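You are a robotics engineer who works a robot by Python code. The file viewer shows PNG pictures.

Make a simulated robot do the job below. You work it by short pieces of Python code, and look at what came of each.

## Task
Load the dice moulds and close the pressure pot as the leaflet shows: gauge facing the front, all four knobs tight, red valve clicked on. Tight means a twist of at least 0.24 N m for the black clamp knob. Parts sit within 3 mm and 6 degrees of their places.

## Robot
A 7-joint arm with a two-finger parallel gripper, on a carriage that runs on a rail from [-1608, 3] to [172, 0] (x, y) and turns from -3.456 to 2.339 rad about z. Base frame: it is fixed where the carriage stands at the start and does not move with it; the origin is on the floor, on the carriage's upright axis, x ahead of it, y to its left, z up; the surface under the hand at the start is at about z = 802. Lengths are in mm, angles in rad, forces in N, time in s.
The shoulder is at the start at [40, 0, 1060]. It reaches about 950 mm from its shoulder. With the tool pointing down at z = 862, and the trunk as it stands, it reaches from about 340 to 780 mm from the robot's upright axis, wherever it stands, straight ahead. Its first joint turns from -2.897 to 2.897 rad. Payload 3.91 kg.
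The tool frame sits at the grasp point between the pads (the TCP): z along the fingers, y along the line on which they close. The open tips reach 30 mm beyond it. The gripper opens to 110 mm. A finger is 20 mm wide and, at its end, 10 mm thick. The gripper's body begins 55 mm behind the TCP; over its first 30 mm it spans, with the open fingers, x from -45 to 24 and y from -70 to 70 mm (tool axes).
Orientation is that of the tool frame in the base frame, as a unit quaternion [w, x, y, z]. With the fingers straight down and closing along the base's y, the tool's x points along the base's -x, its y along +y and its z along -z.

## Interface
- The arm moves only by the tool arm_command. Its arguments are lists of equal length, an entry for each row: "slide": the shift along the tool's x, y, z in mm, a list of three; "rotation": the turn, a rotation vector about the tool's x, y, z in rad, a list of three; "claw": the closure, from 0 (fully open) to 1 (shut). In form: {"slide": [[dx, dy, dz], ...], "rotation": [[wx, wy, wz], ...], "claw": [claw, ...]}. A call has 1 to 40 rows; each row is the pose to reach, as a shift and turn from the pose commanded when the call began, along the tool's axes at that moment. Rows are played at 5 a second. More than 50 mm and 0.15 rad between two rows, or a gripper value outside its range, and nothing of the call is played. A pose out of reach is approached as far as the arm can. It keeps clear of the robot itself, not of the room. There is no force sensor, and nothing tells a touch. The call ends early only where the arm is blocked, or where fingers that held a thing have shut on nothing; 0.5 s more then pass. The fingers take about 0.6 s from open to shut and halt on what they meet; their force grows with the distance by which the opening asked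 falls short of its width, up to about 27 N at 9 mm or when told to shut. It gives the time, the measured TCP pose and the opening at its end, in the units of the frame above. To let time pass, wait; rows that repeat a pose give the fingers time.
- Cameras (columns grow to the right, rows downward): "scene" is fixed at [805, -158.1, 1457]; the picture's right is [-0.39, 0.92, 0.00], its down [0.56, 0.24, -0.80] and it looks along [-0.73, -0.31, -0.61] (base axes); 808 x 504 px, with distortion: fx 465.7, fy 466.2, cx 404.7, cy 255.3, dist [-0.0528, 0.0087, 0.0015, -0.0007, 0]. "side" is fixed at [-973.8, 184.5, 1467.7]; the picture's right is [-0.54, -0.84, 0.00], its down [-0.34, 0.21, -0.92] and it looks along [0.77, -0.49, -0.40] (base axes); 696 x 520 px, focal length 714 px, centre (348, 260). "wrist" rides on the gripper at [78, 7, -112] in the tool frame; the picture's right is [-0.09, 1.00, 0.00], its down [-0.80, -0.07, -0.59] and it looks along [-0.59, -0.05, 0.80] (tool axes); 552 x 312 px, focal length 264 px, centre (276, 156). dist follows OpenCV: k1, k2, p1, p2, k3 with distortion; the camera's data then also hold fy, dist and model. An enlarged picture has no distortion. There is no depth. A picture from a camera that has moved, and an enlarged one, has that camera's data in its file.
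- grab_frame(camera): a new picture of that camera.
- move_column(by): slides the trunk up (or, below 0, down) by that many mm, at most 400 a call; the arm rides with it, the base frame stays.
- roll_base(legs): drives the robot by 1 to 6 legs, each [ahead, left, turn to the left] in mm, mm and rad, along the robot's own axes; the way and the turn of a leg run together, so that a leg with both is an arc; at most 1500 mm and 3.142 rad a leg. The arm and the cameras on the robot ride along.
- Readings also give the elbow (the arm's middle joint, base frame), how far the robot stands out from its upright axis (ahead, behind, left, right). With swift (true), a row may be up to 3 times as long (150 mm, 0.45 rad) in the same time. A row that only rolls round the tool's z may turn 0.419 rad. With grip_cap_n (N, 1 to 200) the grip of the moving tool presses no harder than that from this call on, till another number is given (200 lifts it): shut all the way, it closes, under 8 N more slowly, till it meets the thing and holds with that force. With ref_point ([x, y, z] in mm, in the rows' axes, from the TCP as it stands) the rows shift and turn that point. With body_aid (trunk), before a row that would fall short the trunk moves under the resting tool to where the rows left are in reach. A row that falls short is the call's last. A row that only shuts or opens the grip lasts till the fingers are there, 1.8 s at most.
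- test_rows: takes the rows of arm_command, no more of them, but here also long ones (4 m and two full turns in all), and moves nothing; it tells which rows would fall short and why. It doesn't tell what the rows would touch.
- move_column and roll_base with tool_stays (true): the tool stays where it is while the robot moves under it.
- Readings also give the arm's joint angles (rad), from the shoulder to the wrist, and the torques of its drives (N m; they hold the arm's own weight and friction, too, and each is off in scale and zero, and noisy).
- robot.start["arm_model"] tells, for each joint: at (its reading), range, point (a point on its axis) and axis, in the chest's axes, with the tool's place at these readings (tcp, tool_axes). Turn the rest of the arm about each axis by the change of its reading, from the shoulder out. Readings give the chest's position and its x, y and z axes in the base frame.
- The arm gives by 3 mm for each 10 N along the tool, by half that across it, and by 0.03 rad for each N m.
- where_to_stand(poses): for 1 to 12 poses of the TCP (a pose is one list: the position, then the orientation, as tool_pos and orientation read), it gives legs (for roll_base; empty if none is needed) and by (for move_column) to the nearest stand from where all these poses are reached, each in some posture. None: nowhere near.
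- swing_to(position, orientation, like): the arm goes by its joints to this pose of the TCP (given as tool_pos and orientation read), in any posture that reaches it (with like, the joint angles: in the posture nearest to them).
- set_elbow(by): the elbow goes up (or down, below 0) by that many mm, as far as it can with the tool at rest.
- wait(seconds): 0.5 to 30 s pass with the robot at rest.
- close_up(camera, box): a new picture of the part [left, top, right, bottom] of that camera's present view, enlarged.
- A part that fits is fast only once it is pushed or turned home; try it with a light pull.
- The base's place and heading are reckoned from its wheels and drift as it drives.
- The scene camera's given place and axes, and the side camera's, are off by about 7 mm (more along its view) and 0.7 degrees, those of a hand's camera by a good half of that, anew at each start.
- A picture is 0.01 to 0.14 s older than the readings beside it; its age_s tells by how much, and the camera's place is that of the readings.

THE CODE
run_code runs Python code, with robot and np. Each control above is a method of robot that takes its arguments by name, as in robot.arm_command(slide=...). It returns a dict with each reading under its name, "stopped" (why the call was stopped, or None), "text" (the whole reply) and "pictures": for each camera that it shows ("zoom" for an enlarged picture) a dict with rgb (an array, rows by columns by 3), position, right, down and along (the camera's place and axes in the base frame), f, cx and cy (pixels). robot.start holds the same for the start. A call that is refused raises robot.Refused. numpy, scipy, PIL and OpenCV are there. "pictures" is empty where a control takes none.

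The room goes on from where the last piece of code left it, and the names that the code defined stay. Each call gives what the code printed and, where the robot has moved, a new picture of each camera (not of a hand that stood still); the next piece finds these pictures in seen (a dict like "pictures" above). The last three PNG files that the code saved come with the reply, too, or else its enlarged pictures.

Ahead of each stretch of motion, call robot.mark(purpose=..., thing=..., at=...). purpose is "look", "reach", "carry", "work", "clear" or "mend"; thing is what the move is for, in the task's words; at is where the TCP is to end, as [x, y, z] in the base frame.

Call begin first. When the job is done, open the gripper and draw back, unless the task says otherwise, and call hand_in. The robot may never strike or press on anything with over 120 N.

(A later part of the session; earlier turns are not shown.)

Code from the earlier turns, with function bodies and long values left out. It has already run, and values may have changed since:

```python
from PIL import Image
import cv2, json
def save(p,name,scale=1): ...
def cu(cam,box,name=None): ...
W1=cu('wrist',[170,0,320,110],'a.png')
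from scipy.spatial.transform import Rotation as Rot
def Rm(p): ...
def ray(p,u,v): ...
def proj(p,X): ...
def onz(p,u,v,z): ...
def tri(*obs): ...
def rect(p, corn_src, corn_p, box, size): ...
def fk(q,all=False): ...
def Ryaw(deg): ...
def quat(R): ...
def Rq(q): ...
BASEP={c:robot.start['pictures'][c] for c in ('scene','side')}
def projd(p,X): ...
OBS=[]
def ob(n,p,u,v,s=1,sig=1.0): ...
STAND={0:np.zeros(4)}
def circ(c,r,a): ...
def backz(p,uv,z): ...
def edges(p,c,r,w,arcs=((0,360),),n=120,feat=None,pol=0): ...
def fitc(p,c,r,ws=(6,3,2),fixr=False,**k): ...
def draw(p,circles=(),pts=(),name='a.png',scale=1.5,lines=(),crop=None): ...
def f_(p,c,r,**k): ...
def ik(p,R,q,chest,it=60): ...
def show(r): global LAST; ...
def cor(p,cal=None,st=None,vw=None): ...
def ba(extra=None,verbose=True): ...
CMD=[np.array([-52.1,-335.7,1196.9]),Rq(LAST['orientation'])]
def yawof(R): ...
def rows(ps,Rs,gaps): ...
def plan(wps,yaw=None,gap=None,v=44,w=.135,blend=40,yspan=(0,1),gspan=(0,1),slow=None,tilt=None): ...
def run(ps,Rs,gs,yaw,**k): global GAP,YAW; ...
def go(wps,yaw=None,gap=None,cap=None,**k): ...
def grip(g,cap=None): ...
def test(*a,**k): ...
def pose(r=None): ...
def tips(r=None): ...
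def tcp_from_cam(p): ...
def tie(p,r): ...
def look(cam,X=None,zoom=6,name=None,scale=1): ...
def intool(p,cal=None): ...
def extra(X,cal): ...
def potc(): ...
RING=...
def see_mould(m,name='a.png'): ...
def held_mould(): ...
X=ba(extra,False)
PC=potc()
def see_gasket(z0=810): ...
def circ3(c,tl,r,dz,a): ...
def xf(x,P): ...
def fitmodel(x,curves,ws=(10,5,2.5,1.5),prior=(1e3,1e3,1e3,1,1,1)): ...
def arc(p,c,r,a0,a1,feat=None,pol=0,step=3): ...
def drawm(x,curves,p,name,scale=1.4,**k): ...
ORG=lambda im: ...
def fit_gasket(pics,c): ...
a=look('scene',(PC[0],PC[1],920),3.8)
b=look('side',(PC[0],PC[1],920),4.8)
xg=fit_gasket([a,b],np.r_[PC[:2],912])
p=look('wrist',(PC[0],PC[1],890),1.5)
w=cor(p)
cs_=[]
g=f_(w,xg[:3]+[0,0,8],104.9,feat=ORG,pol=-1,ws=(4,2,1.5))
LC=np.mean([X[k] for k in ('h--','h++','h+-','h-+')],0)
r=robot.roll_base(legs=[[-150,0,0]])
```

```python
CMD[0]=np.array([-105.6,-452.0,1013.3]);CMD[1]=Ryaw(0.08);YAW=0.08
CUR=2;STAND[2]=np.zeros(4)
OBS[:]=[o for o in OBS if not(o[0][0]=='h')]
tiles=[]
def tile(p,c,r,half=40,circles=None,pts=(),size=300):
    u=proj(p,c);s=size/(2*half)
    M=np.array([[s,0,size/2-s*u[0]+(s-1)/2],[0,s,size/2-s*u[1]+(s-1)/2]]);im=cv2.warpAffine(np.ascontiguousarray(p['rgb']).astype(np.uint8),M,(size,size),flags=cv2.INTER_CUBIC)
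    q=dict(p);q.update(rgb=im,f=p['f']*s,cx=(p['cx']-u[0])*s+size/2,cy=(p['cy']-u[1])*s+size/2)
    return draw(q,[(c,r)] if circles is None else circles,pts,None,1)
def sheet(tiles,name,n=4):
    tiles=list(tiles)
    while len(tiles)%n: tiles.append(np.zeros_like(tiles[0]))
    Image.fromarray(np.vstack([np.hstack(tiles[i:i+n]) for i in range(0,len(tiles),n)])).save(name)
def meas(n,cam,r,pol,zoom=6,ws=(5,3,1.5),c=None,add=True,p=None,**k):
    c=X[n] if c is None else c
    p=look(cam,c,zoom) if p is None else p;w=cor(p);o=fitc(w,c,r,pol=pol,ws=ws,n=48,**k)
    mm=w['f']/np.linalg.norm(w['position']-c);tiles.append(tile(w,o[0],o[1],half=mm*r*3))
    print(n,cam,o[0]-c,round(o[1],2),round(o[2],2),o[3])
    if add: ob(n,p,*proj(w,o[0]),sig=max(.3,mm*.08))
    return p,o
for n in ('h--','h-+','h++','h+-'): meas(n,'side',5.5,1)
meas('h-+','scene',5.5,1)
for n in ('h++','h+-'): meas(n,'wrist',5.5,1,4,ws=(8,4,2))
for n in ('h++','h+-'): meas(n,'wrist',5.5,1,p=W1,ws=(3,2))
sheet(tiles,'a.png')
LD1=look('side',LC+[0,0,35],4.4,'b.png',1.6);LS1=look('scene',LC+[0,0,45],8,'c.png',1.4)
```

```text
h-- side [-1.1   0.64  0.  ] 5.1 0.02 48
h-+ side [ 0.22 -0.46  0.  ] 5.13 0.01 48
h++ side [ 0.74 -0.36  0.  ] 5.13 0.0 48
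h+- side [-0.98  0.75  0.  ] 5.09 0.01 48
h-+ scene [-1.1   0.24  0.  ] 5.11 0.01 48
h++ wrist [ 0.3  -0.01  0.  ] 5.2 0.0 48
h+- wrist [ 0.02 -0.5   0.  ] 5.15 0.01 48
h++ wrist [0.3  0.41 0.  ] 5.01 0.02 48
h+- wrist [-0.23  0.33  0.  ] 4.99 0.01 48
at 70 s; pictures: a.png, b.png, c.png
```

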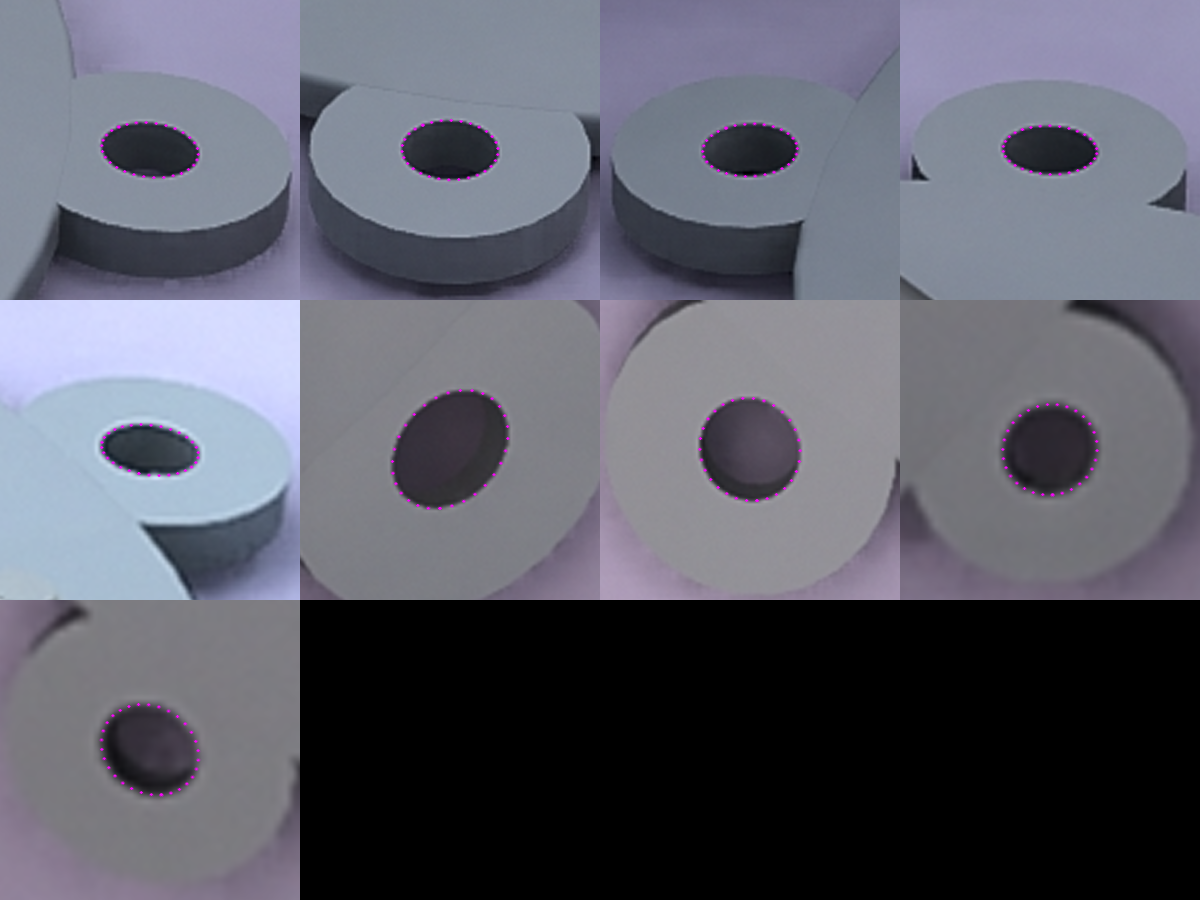

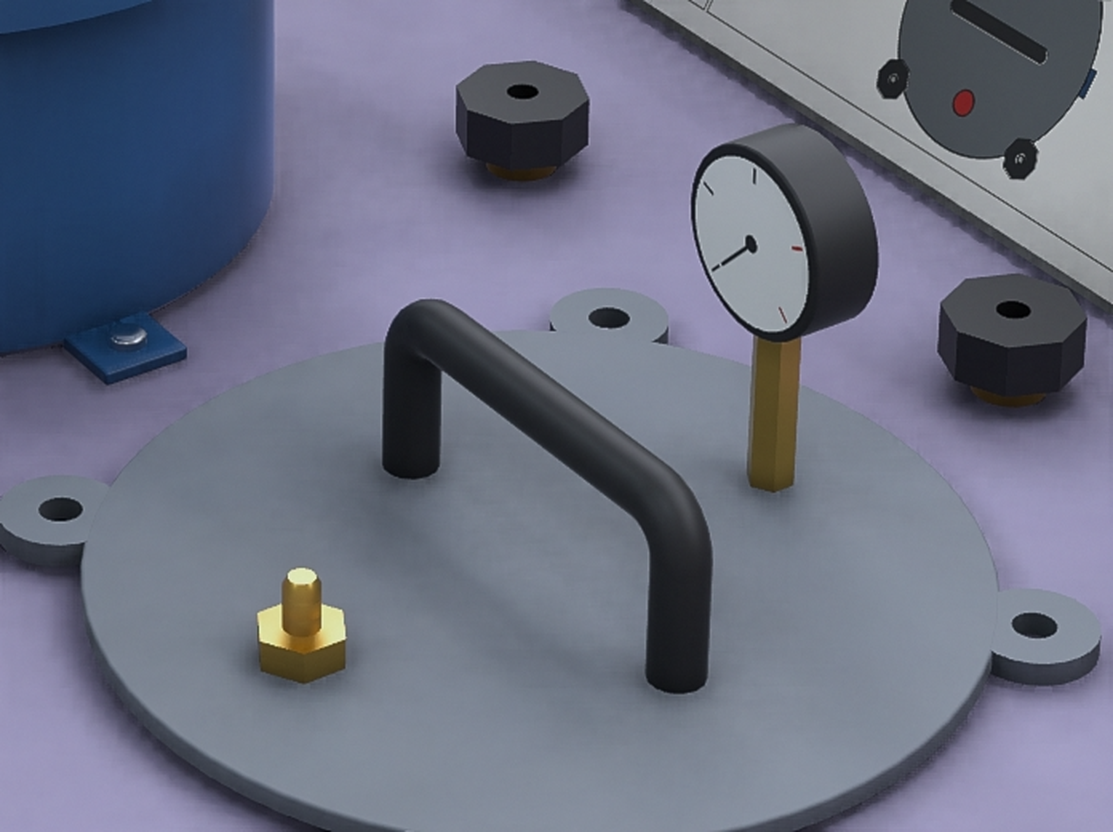

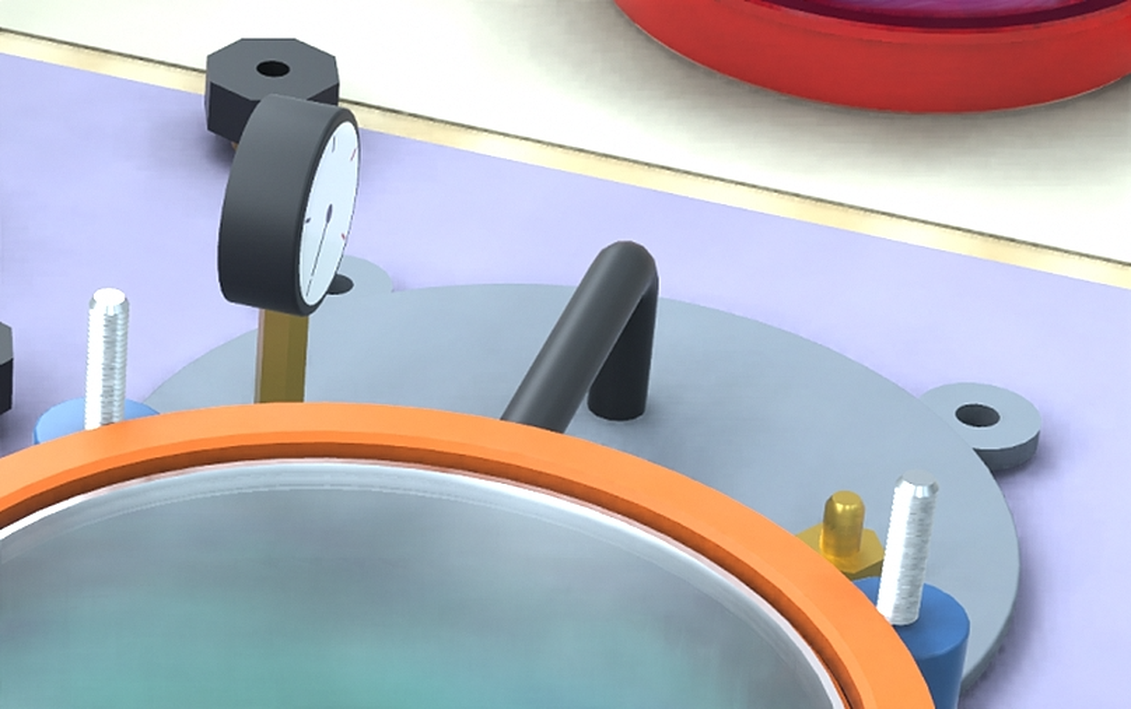

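```python
ob('h--',W1,105.5,2.5,1,3)
tiles=[]
OBS[:]=[o for o in OBS if not(o[0][0] in 'sk' and len(o[0])<=3 and o[1]['cam']!='wrist')]
ST=('s--','s-+','s++','s+-')
for n in ST:
    for cam in ('side','scene'):
        az=np.degrees(np.arctan2(*(BASEP[cam]['position']-X[n])[1::-1]))
        meas(n,cam,2.9,0,8,ws=(3,2,1.5),fixr=True,arcs=((az+80,az+280),))
for n in ('s--','s-+'): meas(n,'wrist',2.9,0,5,ws=(6,3,2),fixr=True)
for n in ('k0','k1','k2','k3'):
    for cam in ('side','scene'):
        if (n,cam)!=('k0','scene'): meas(n,cam,4.2,1,8)
sheet(tiles,'a.png',6)
```

```text
s-- side [-0.42  0.07  0.  ] 2.9 0.0 27
s-- scene [-0.02  0.15  0.  ] 2.9 0.08 27
s-+ side [-0.61  0.21  0.  ] 2.9 0.07 27
s-+ scene [0.69 0.41 0.  ] 2.9 0.07 27
s++ side [-0.19  0.2   0.  ] 2.9 0.01 27
s++ scene [0.67 0.34 0.  ] 2.9 0.05 27
s+- side [-0.11  0.08  0.  ] 2.9 0.07 27
s+- scene [0.21 0.18 0.  ] 2.9 0.07 27
s-- wrist [ 0.2  -0.63  0.  ] 2.9 0.11 48
s-+ wrist [-0.   -0.69  0.  ] 2.9 0.07 48
k0 side [0.   0.02 0.  ] 4.23 0.0 48
k1 side [-0.35 -0.06  0.  ] 4.27 0.0 48
k1 scene [ 0.13 -0.05  0.  ] 4.25 0.01 48
k2 side [-0.18  0.16  0.  ] 4.27 0.0 48
k2 scene [0.22 0.09 0.  ] 4.28 0.01 48
k3 side [-0.18  0.25  0.  ] 4.28 0.0 48
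k3 scene [0.58 0.34 0.  ] 4.24 0.0 48
at 70 s; pictures: a.png
```

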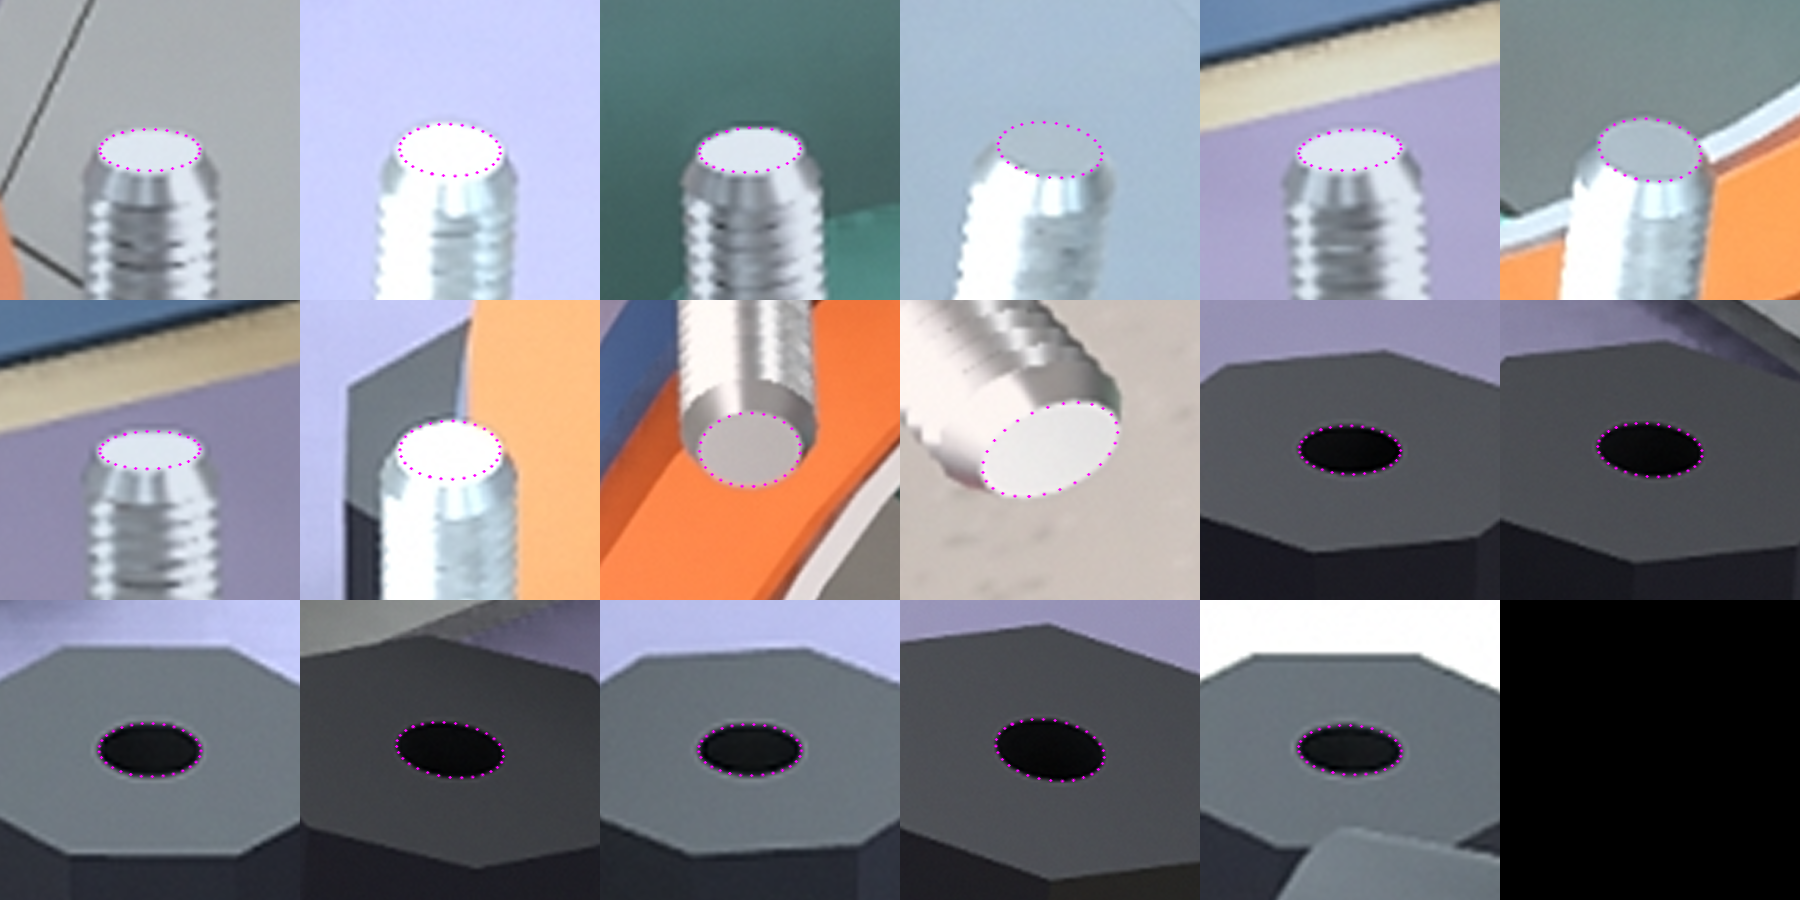

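```python
OBS[:]=[o for o in OBS if not(o[0]=='nip' and o[1]['cam']!='wrist')]
ob('nip',LD1,302,576,1.6,.6);ob('nip',LS1,846,497.5,1.4,1)
ob('gauge',LD1,751,244,1.6);ob('gauge',LS1,329,212,1.4)
X=ba(extra);PC=potc()
HN=('h--','h-+','h++','h+-')
def sq(P):
    P=np.array(P);c=P.mean(0);z=((P[:,0]-c[0])+1j*(P[:,1]-c[1]))/np.array([-1-1j,-1+1j,1+1j,1-1j]);return c,np.degrees(np.angle(z.mean())),abs(z.mean())
LC,LY,LH=sq([X[n] for n in HN]);_,PY,PH=sq([X[n] for n in ST]);print(LC,LY,LH,PC,PY,PH)
Rl=Rot.from_euler('z',LY,degrees=True).as_matrix()
L=lambda *v:LC+Rl@np.array(v,float)
ln=[(L(-46,0,0),L(-46,0,36)),(L(-46,0,36),L(46,0,36)),(L(46,0,36),L(46,0,0))]
draw(cor(LD1),[(L(-46,0,0),6),(L(46,0,0),6),(LC,105.5)],[],'a.png',1.6,ln);draw(cor(LS1),[(L(-46,0,0),6),(LC,105.5)],[],'b.png',1.4,ln);
print(Rl.T@(X['gauge']-LC),Rl.T@(X['nip']-LC))
```

```text
{'scene': array([ -3.92,  -1.41, -10.74,  -3.08,   1.05,  -6.77]), 'side': array([0.23, 1.12, 2.76, 4.77, 3.71, 1.36]), 'wrist': array([-0.6 , -2.05, 10.7 , -1.44,  0.28,  0.14])} {0: array([ 0.75,  0.49, -0.07,  0.16]), 1: array([ 0.16, -0.55, -0.04,  0.67]), 2: array([0., 0., 0., 0.])}
wrist sd [0.22 0.31 0.34 1.29 1.21 1.34] pt sd [2.   1.93 1.53]
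{-1: array([ 0.01, -0.03,  0.06,  0.18,  0.41,  0.22]), 0: array([ 0.42, -0.28, -0.03,  0.91,  0.1 ,  0.76]), 1: array([-0.43, -0.06,  0.04,  0.56, -0.18, -1.29]), 2: array([ 0.81,  0.06,  0.18, -0.18,  0.68,  1.05]), 4: array([ 0.57, -0.11, -0.83, -1.31,  1.27, -0.27]), 7: array([ 0.03,  0.26,  0.05, -0.4 ,  0.05,  0.01]), 13: array([-0.06,  0.04,  0.01, -0.07, -0.09, -0.02]), 19: array([ 0.24, -0.46, -0.03,  0.5 ,  0.29,  0.02]), 21: array([-0.79, -0.03, -0.2 ,  0.12, -1.16, -0.31]), 24: array([ 0.32, -0.24, -0.02,  0.29,  0.37,  0.03]), 35: array([-0.48,  0.16,  0.19, -0.37, -1.  , -0.05]), 36: array([ 0.04,  0.01, -0.11,  0.22,  0.37, -0.25])}
TR [-192.04 -740.29 1067.21] [1.3, 0.9]
gauge [-175.61 -457.99  875.46] [0.8, 0.7]
gk [  67.36 -371.82  919.53] [0.1, 0.3, 0.1]
h++ [ -96.56 -317.4   809.09] [0.2, 0.1, 0.0]
h+- [ -94.8  -478.37  808.13] [0.4, 0.1, 0.1]
h-+ [-257.56 -319.21  809.05] [0.3, 0.1]
h-- [-255.8  -480.16  808.13] [0.3, 1.9]
k0 [  -9.64 -511.51  824.  ] [0.3, 0.5, 0.1, 0.1]
k1 [-166.83 -548.28  823.94] [0.3, 0.3, 0.1, 0.1]
k2 [-230.78 -596.6   824.  ] [0.8, 0.3, 0.1, 0.0]
k3 [-326.34 -521.48  823.89] [0.0, 0.1]
m1 [ 415.13 -525.76  839.97] [0.1, 0.5, 0.1]
m2 [ 341.5  -505.17  839.96] [0.5, 0.3, 0.3, 0.1]
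m3 [ 254.12 -504.25  839.96] [0.1, 0.4, 0.1, 0.1]
m4 [ 349.49 -713.33  839.97] [0.0, 0.1]
nip [-177.01 -332.94  830.37] [0.2, 0.2, 0.6]
rB [ 331.65 -398.69  813.59] [0.2, 0.1, 0.1]
rF [ 331.72 -296.6   813.52] [0.2, 0.1, 0.4, 0.1, 0.1]
rF2 [  65.97 -321.54  942.18] [0.2, 0.2]
rL [ 280.66 -347.61  813.56] [0.1, 0.1, 0.0, 0.1]
rL2 [  14.96 -372.54  942.35] [0.2, 0.3]
rR [ 382.72 -347.62  813.53] [0.1, 0.5, 0.1, 0.1]
rR2 [ 116.98 -372.64  942.09] [0.0, 0.0]
rk [ 331.74 -347.86  897.46] [1.5, 0.9, 0.8]
s++ [ 147.12 -291.8   942.45] [0.1, 0.0, 0.2]
s+- [ 146.88 -452.82  942.77] [0.3, 0.3, 0.1, 0.1]
s-+ [ -13.93 -291.59  942.43] [0.4, 0.6, 0.1, 0.1, 0.1]
s-- [ -14.15 -452.6   942.78] [0.5, 0.4, 0.2, 0.1, 0.3, 0.1]
screw+ [ 169.16 -372.12  808.76] [0.2, 0.1]
screw- [ -36.12 -372.11  808.77] [0.2, 0.5, 0.1, 0.1]
vt [ 158.52 -295.92  840.06] [0.6, 1.1, 2.6, 1.2]
[-176.18 -398.78  808.6 ] 0.6324663741042814 80.49401991527822 [  66.48 -372.2   942.61] -0.07795383235912134 80.51428130923094
[ -0.08 -59.21  66.86] [-0.1  65.85 21.77]
at 70 s; pictures: a.png, b.png
```

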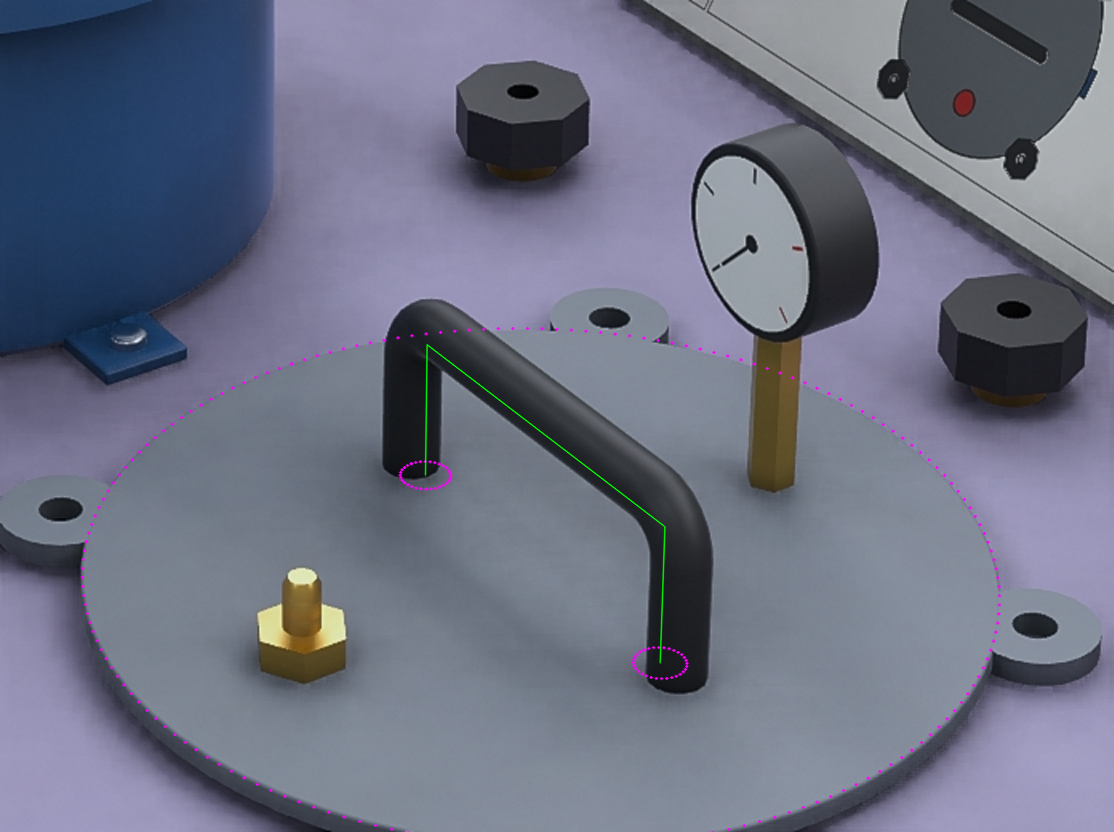

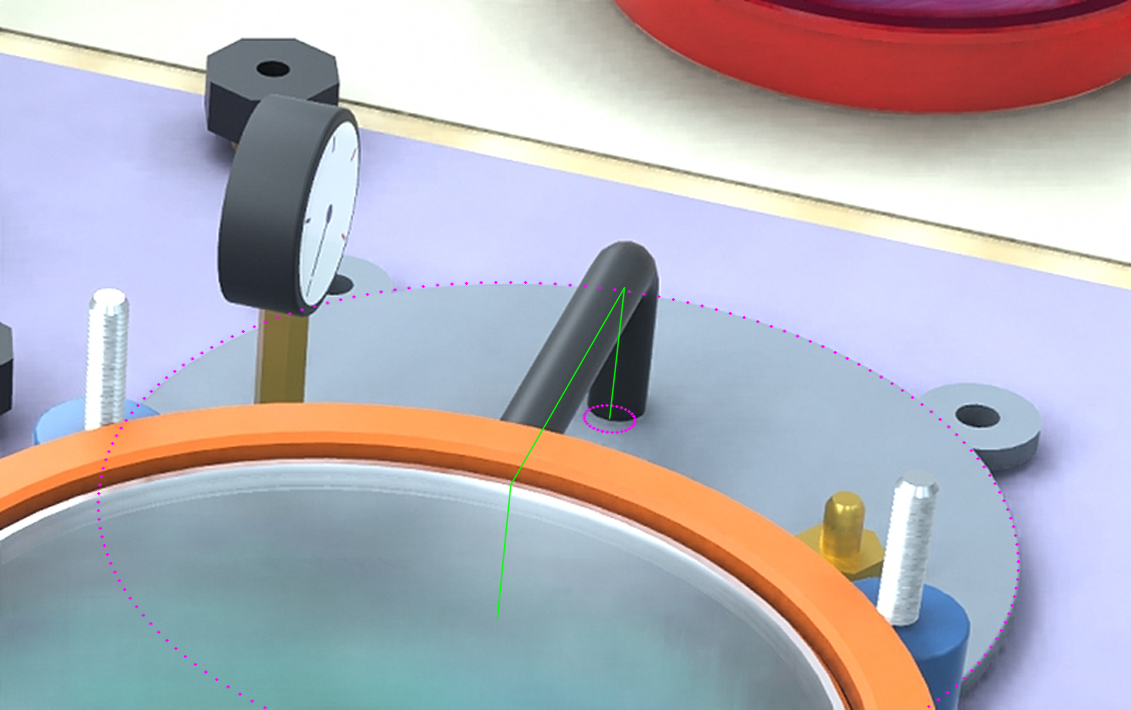

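```python
robot.mark(purpose='reach',thing='lid',at=[LC[0],LC[1],862])
t=LC+[1,-.6,0]
go([(t[0],t[1],965),(t[0],t[1],863)],LY,40);
p=look('wrist');w=cor(p)
ln=[(L(-52,0,0),L(-52,0,42)),(L(-52,0,42),L(52,0,42)),(L(52,0,42),L(52,0,0))]
draw(w,[(L(-52,0,0),6.5),(L(52,0,0),6.5),(LC,105.5)]+[(X[n],5.15) for n in HN],[X['nip'],X['gauge']],'a.png',2.5,ln+tips());
```

```text
t 72.4 pos [-175.9, -398.3, 863.6] yaw/tilt [ 0.46  0.23 -0.  ] gap 40.5 stop None
  q [1.784, 0.625, -0.391, 2.005, 0.41, 0.586, -2.463] tau [-0.05, -17.85, -2.27, -3.91, -0.07, -0.13, -0.06] chest [20.2, -0.5, 1059.4]
  err [-0.72  1.08  0.6 ] rows 7
at 72 s; pictures: scene, wrist, side, a.png
```

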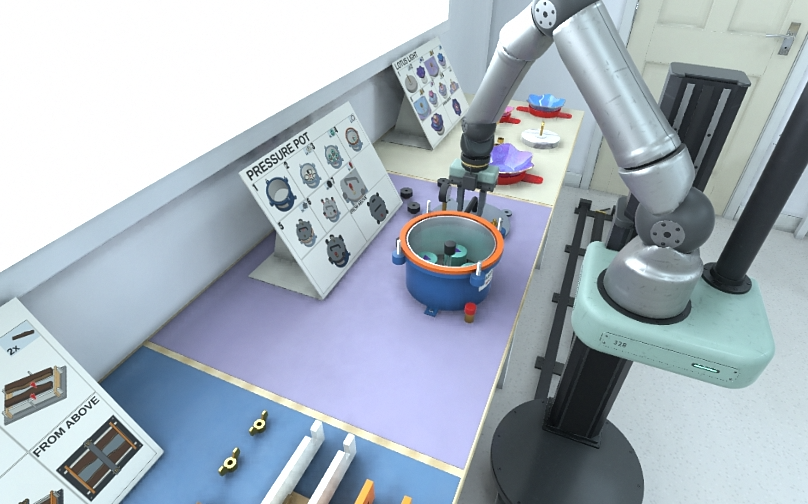

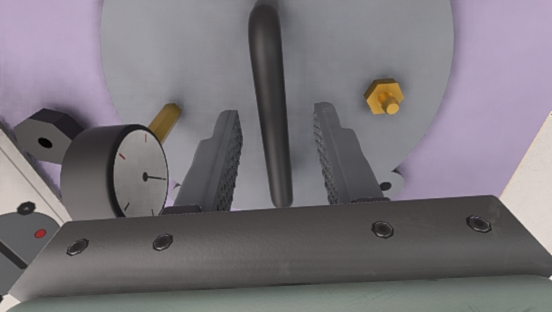

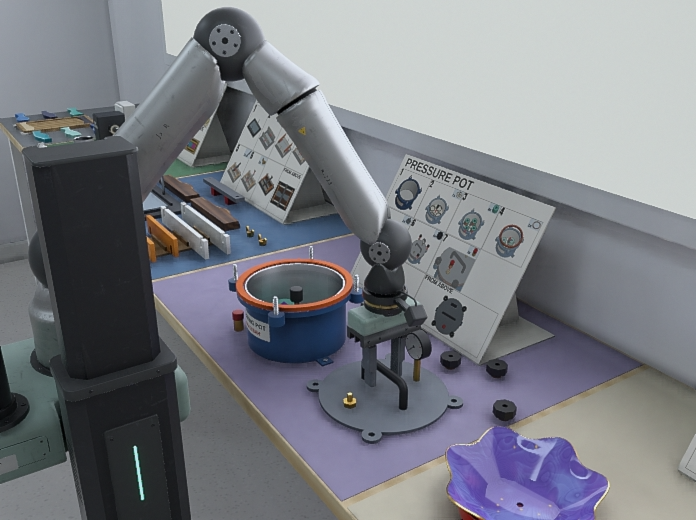

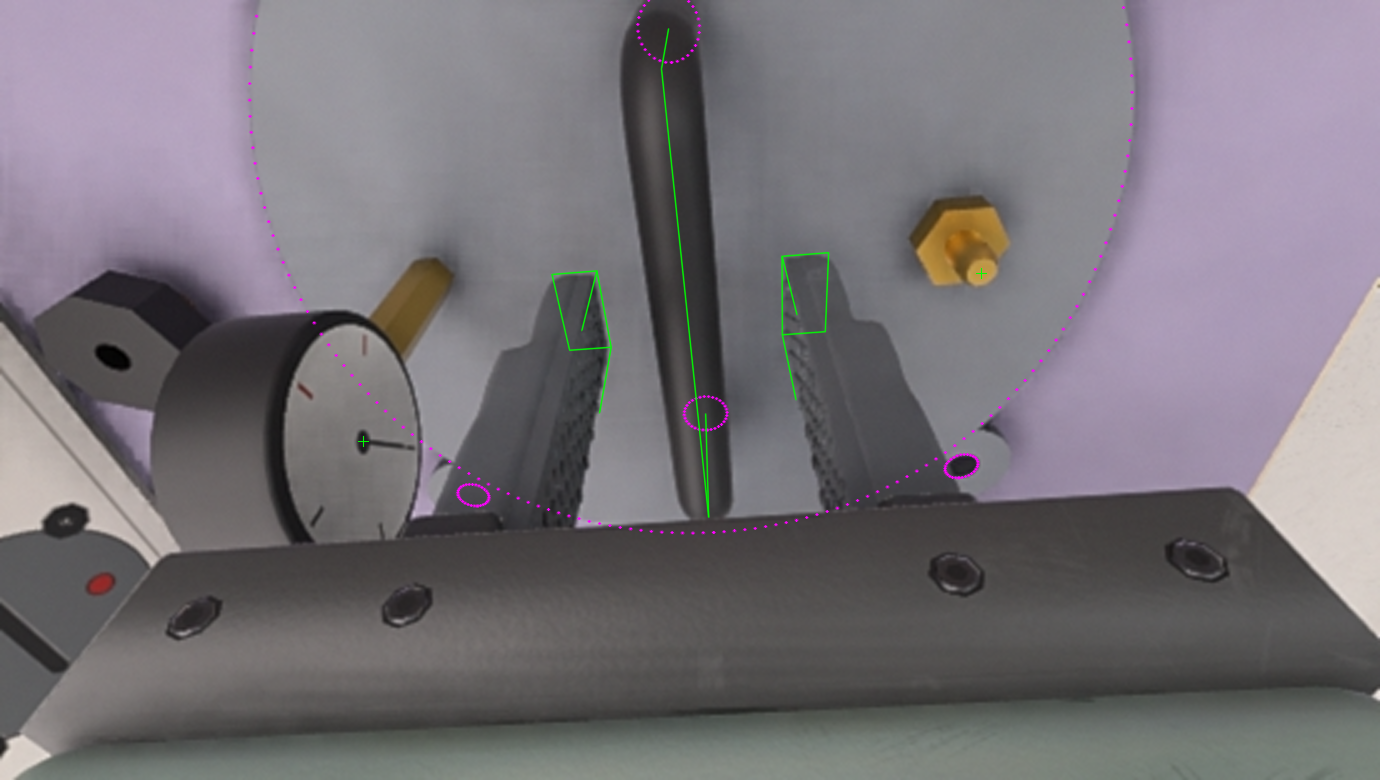

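```python
ob('nip',p,982,270,2.5,.4);ob('gauge',p,363,442,2.5,.4);ob('k1',p,112.5,357,2.5,.4)
grip(0)
robot.mark(purpose='carry',thing='lid',at=[PC[0],PC[1],981])
go([(CMD[0][0],CMD[0][1],1010)],v=30)
def fit_lid(c,yaw=0,ws=(12,6,3,1.5),zs=3.3,zd=4.2):
    pics=[look('scene',c,zs),look('side',c,zd)];cv=[];Ws=[cor(p) for p in pics]
    for w in Ws:
        az=np.degrees(np.arctan2(*(w['position']-c)[1::-1]))
        cv+=[arc(w,(0,0,0),105.5,az+95,az+265)]
        for sx in (-1,1):
            for sy in (-1,1): cv+=[arc(w,(sx*80.5,sy*80.5,0),5.13,az+70,az+290,step=10)]
    x,q=fitmodel(np.r_[c,0,0,np.radians(yaw)],cv,ws=ws);print('lid',x[:3],np.degrees(x[3:]),q,'rel',x[:3]-LAST['tool_pos'])
    for w,n in zip(Ws,'ab'): drawm(x,cv,w,n+'.png')
    return x
xl=fit_lid(pose()[0]+[-.3,-.3,-55],LY)
```

```text
t 73.2 pos [-176.0, -398.5, 863.7] yaw/tilt [ 0.46  0.23 -0.  ] gap 13.5 stop None
  q [1.782, 0.625, -0.393, 2.004, 0.408, 0.586, -2.463] tau [0.83, -16.87, -2.18, -3.81, -0.08, 0.09, -0.18] chest [20.1, 0.6, 1059.6]
  err [-0.82  0.88  0.7 ] rows 1
t 75.2 pos [-175.2, -397.3, 1010.1] yaw/tilt [ 0.46  0.23 -0.  ] gap 13.5 stop None
  q [1.674, 0.361, -0.517, 1.915, 0.216, 0.922, -2.304] tau [0.72, -18.16, -2.49, -8.36, -0.12, -0.04, -0.15] chest [20.0, 0.4, 1059.5]
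  err [-0.02  2.08  0.1 ] rows 8
lid [-176.07 -397.83  955.89] [ 0.59 -0.01  0.58] [(54, 0.26), (23, 0.02), (23, 0.22), (23, 0.01), (23, 0.01), (48, 0.23), (22, 0.02), (22, 0.06), (10, 0.36), (22, 0.03)] rel [ -0.87  -0.53 -54.21]
at 75 s; pictures: scene, wrist, side, a.png, b.png
```

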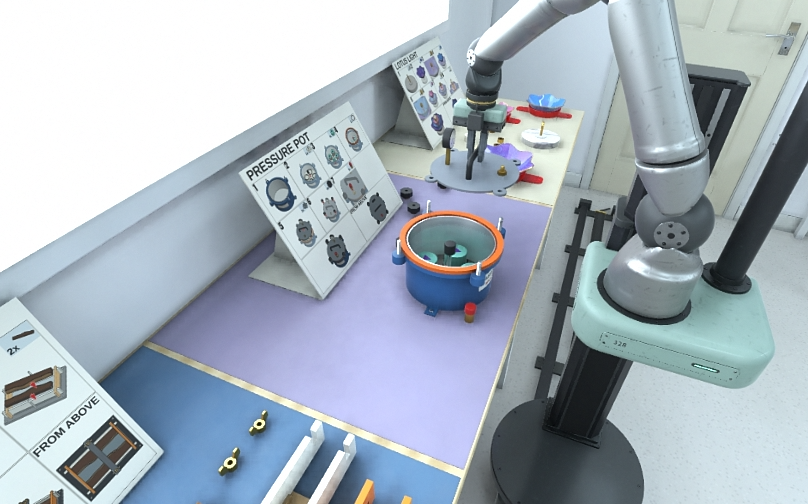

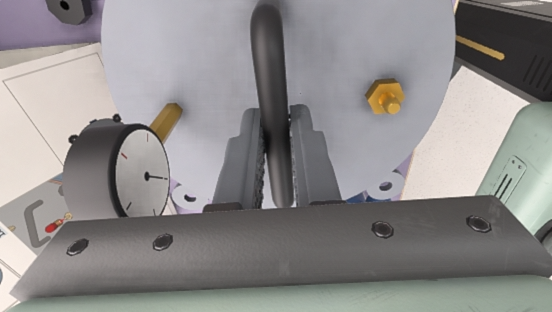

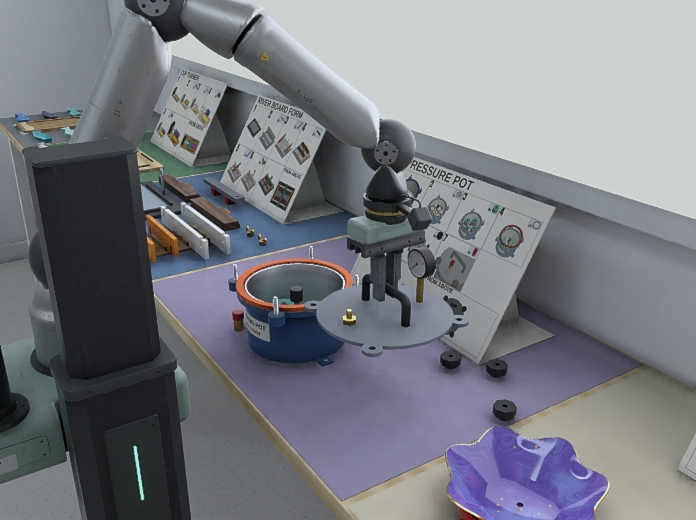

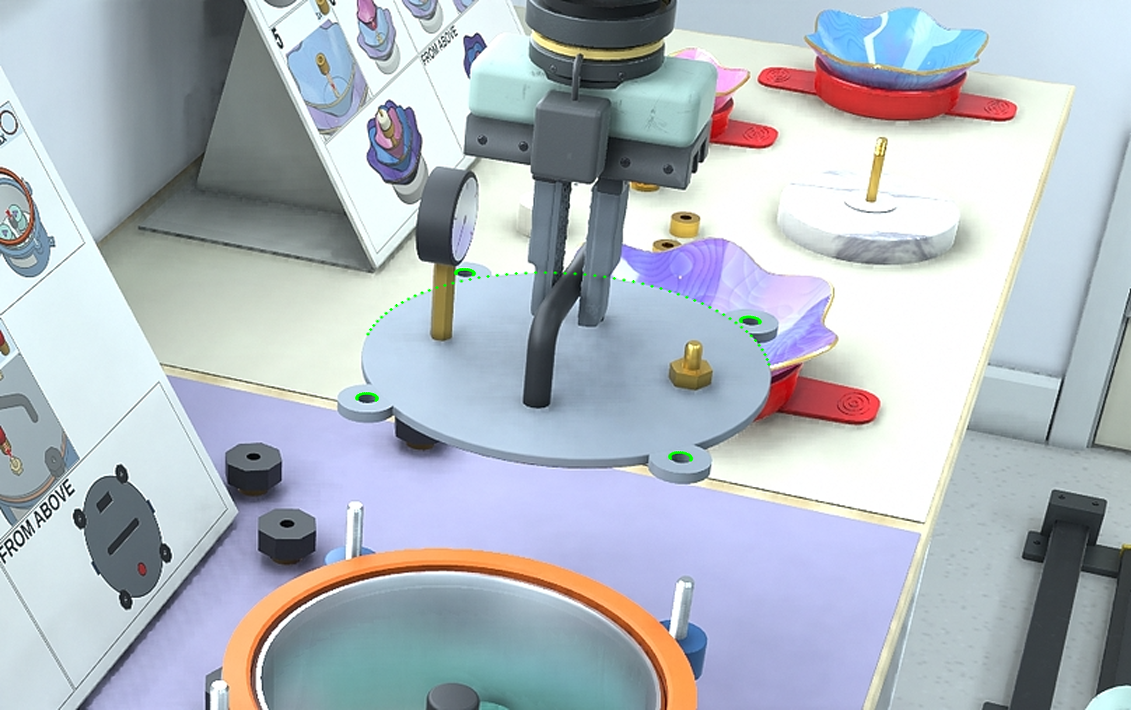

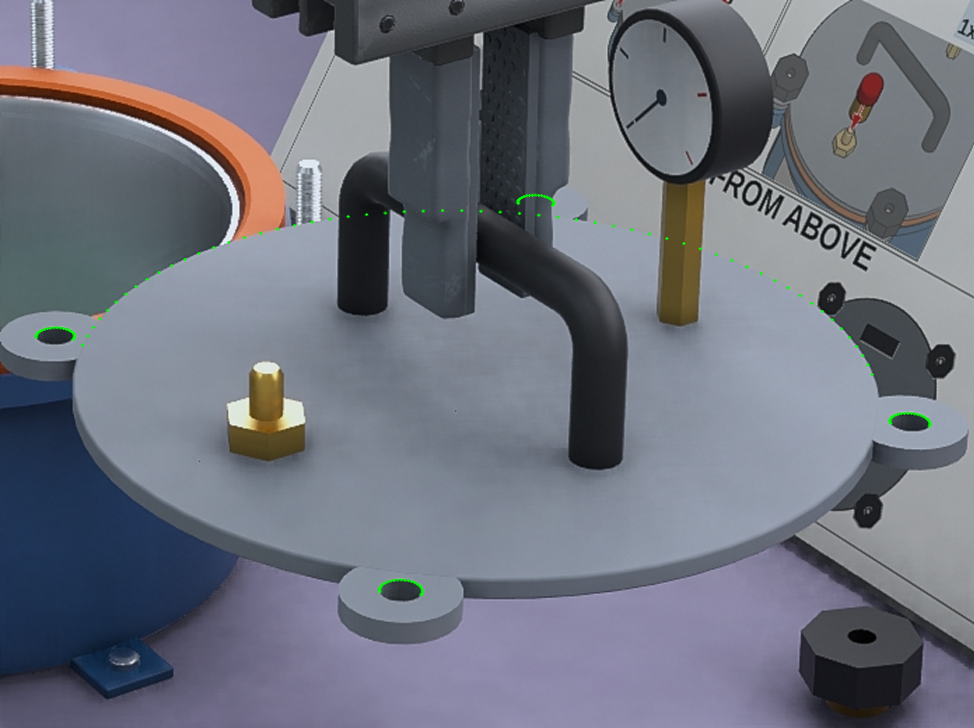

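```python
t=CMD[0][:2]+PC[:2]-xl[:2]+[0,.6]
TILT=np.radians([-.65,0,0])
go([(CMD[0][0]+15,CMD[0][1],1035),(t[0],t[1],1035),(t[0],t[1],1009)],YAW-.66,v=36,blend=24,tilt=TILT)
xl=fit_lid(pose()[0]+[-.8,-1.1,-54.2],0,ws=(6,3,1.5));print(xl[:2]-PC[:2],np.degrees(xl[5])-PY)
```

```text
t 77.6 pos [66.8, -372.6, 1007.3] yaw/tilt [ 0.12  0.23 -0.57] gap 13.5 stop None
  q [1.204, 0.127, -0.368, 2.21, 0.059, 0.803, -1.614] tau [0.59, -12.76, -0.67, -8.42, 0.02, -0.07, -0.13] chest [20.2, 0.2, 1059.5]
  err [-0.57  0.55 -1.7 ] rows 10
lid [  65.85 -372.46  952.87] [0.05 0.03 0.28] [(51, 0.25), (22, 0.02), (22, 0.01), (22, 0.02), (22, 0.01), (44, 0.24), (23, 0.02), (23, 0.02), (23, 0.02), (23, 0.23)] rel [ -0.95   0.14 -54.43]
[-0.63 -0.26] 0.35312617932552204
at 78 s; pictures: scene, wrist, side, a.png, b.png
```

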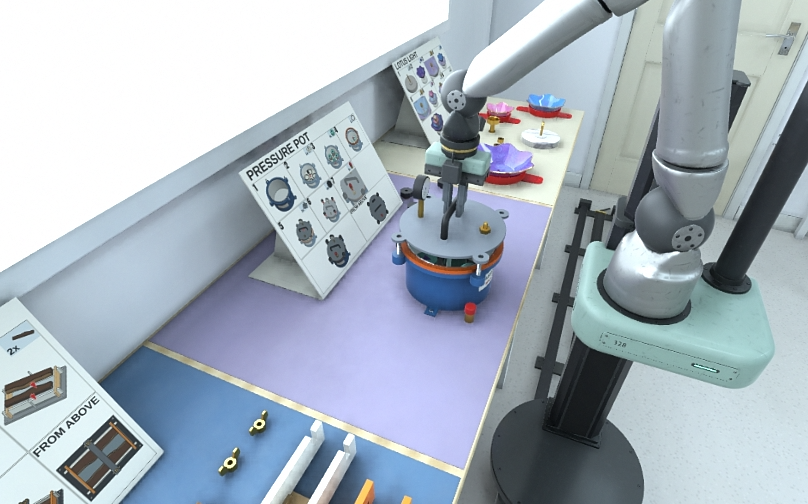

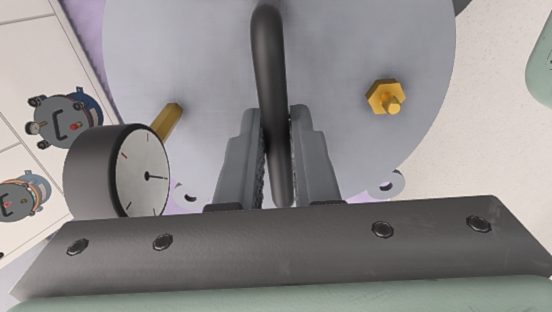

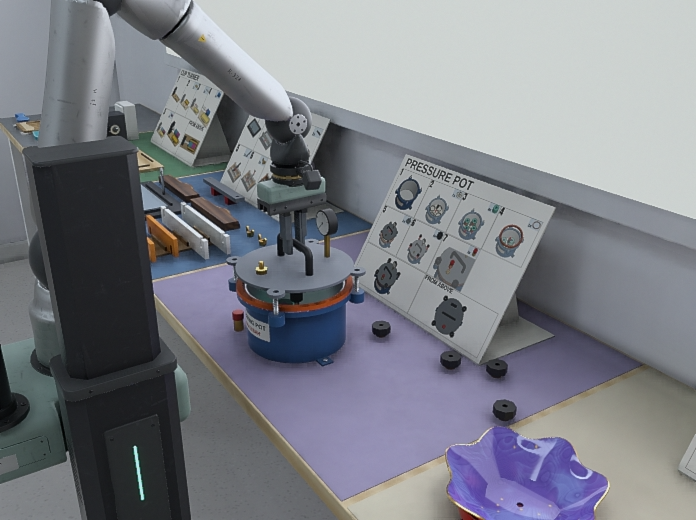

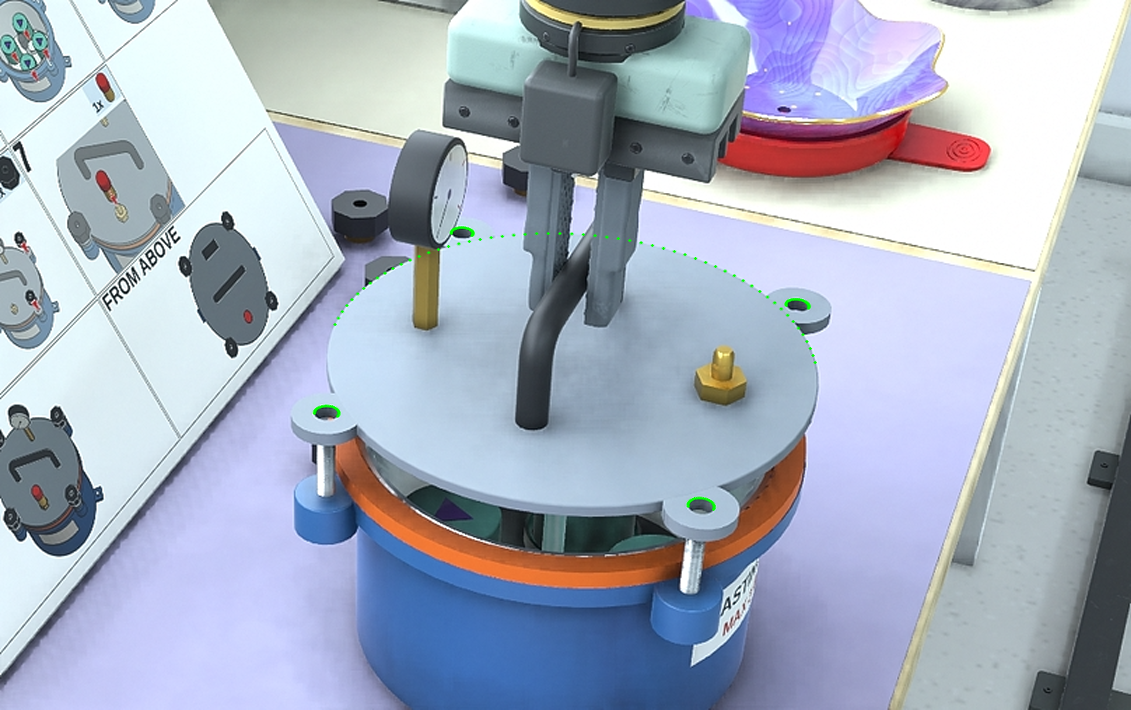

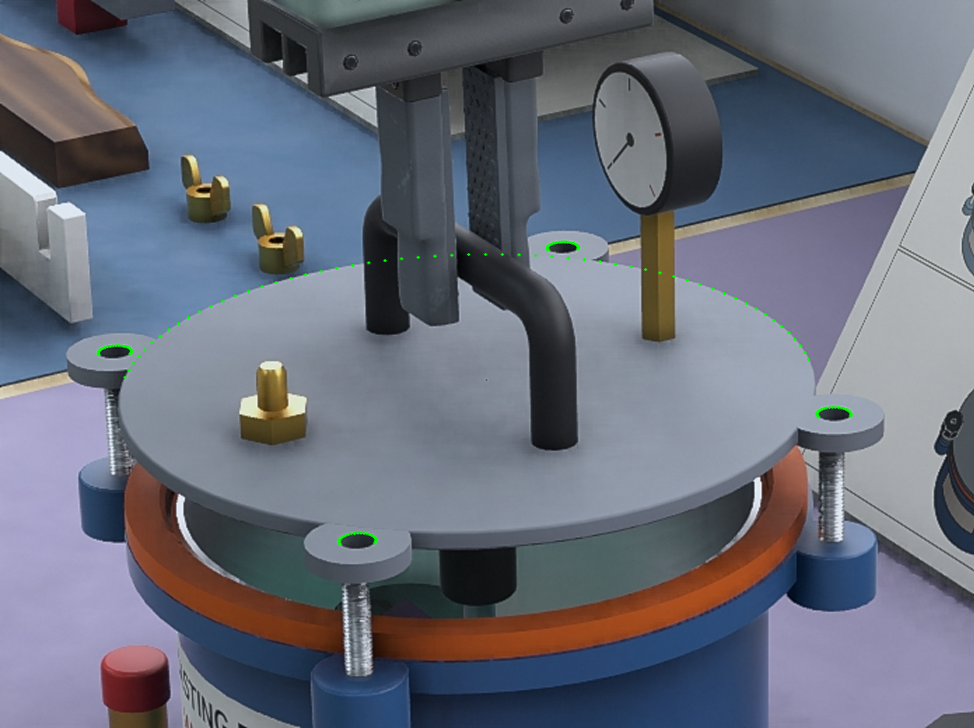

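```python
go([CMD[0]+[.4,.2,-2],CMD[0]+[.4,.2,-11]],YAW-.35,v=7,tilt=TILT,yspan=(0,.2))
assert LAST['tool_pos'][2]-CMD[0][2]<1.0
go([(CMD[0][0],CMD[0][1],980.5)],v=10,tilt=TILT)
xl=fit_lid(pose()[0]+[-.8,0,-54.4],0,ws=(6,3,1.5));print(xl[:2]-PC[:2],np.degrees(xl[5])-PY)
```

```text
t 78.6 pos [67.5, -372.0, 996.8] yaw/tilt [-0.46  0.12 -0.46] gap 13.5 stop None
  q [1.204, 0.148, -0.367, 2.222, 0.072, 0.775, -1.614] tau [0.14, -12.8, -0.44, -8.02, -0.13, -0.05, -0.06] chest [20.2, 0.3, 1059.5]
  err [-0.27  0.95 -1.2 ] rows 4
t 79.8 pos [67.7, -372.2, 979.8] yaw/tilt [-0.34  0.12 -0.57] gap 13.5 stop None
  q [1.211, 0.18, -0.365, 2.243, 0.091, 0.723, -1.634] tau [0.21, -12.27, -0.4, -7.58, 0.09, -0.41, -0.13] chest [20.1, 0.5, 1059.6]
  err [-0.07  0.75 -0.7 ] rows 5
lid [  66.54 -371.38  925.41] [-0.1   0.   -0.24] [(52, 0.23), (22, 0.49), (21, 0.42), (21, 0.48), (21, 0.59), (45, 0.21), (23, 0.53), (22, 0.38), (23, 0.29), (23, 0.47)] rel [ -1.16   0.82 -54.39]
[0.06 0.82] -0.16619471939387015
at 80 s; pictures: scene, wrist, side, a.png, b.png
```

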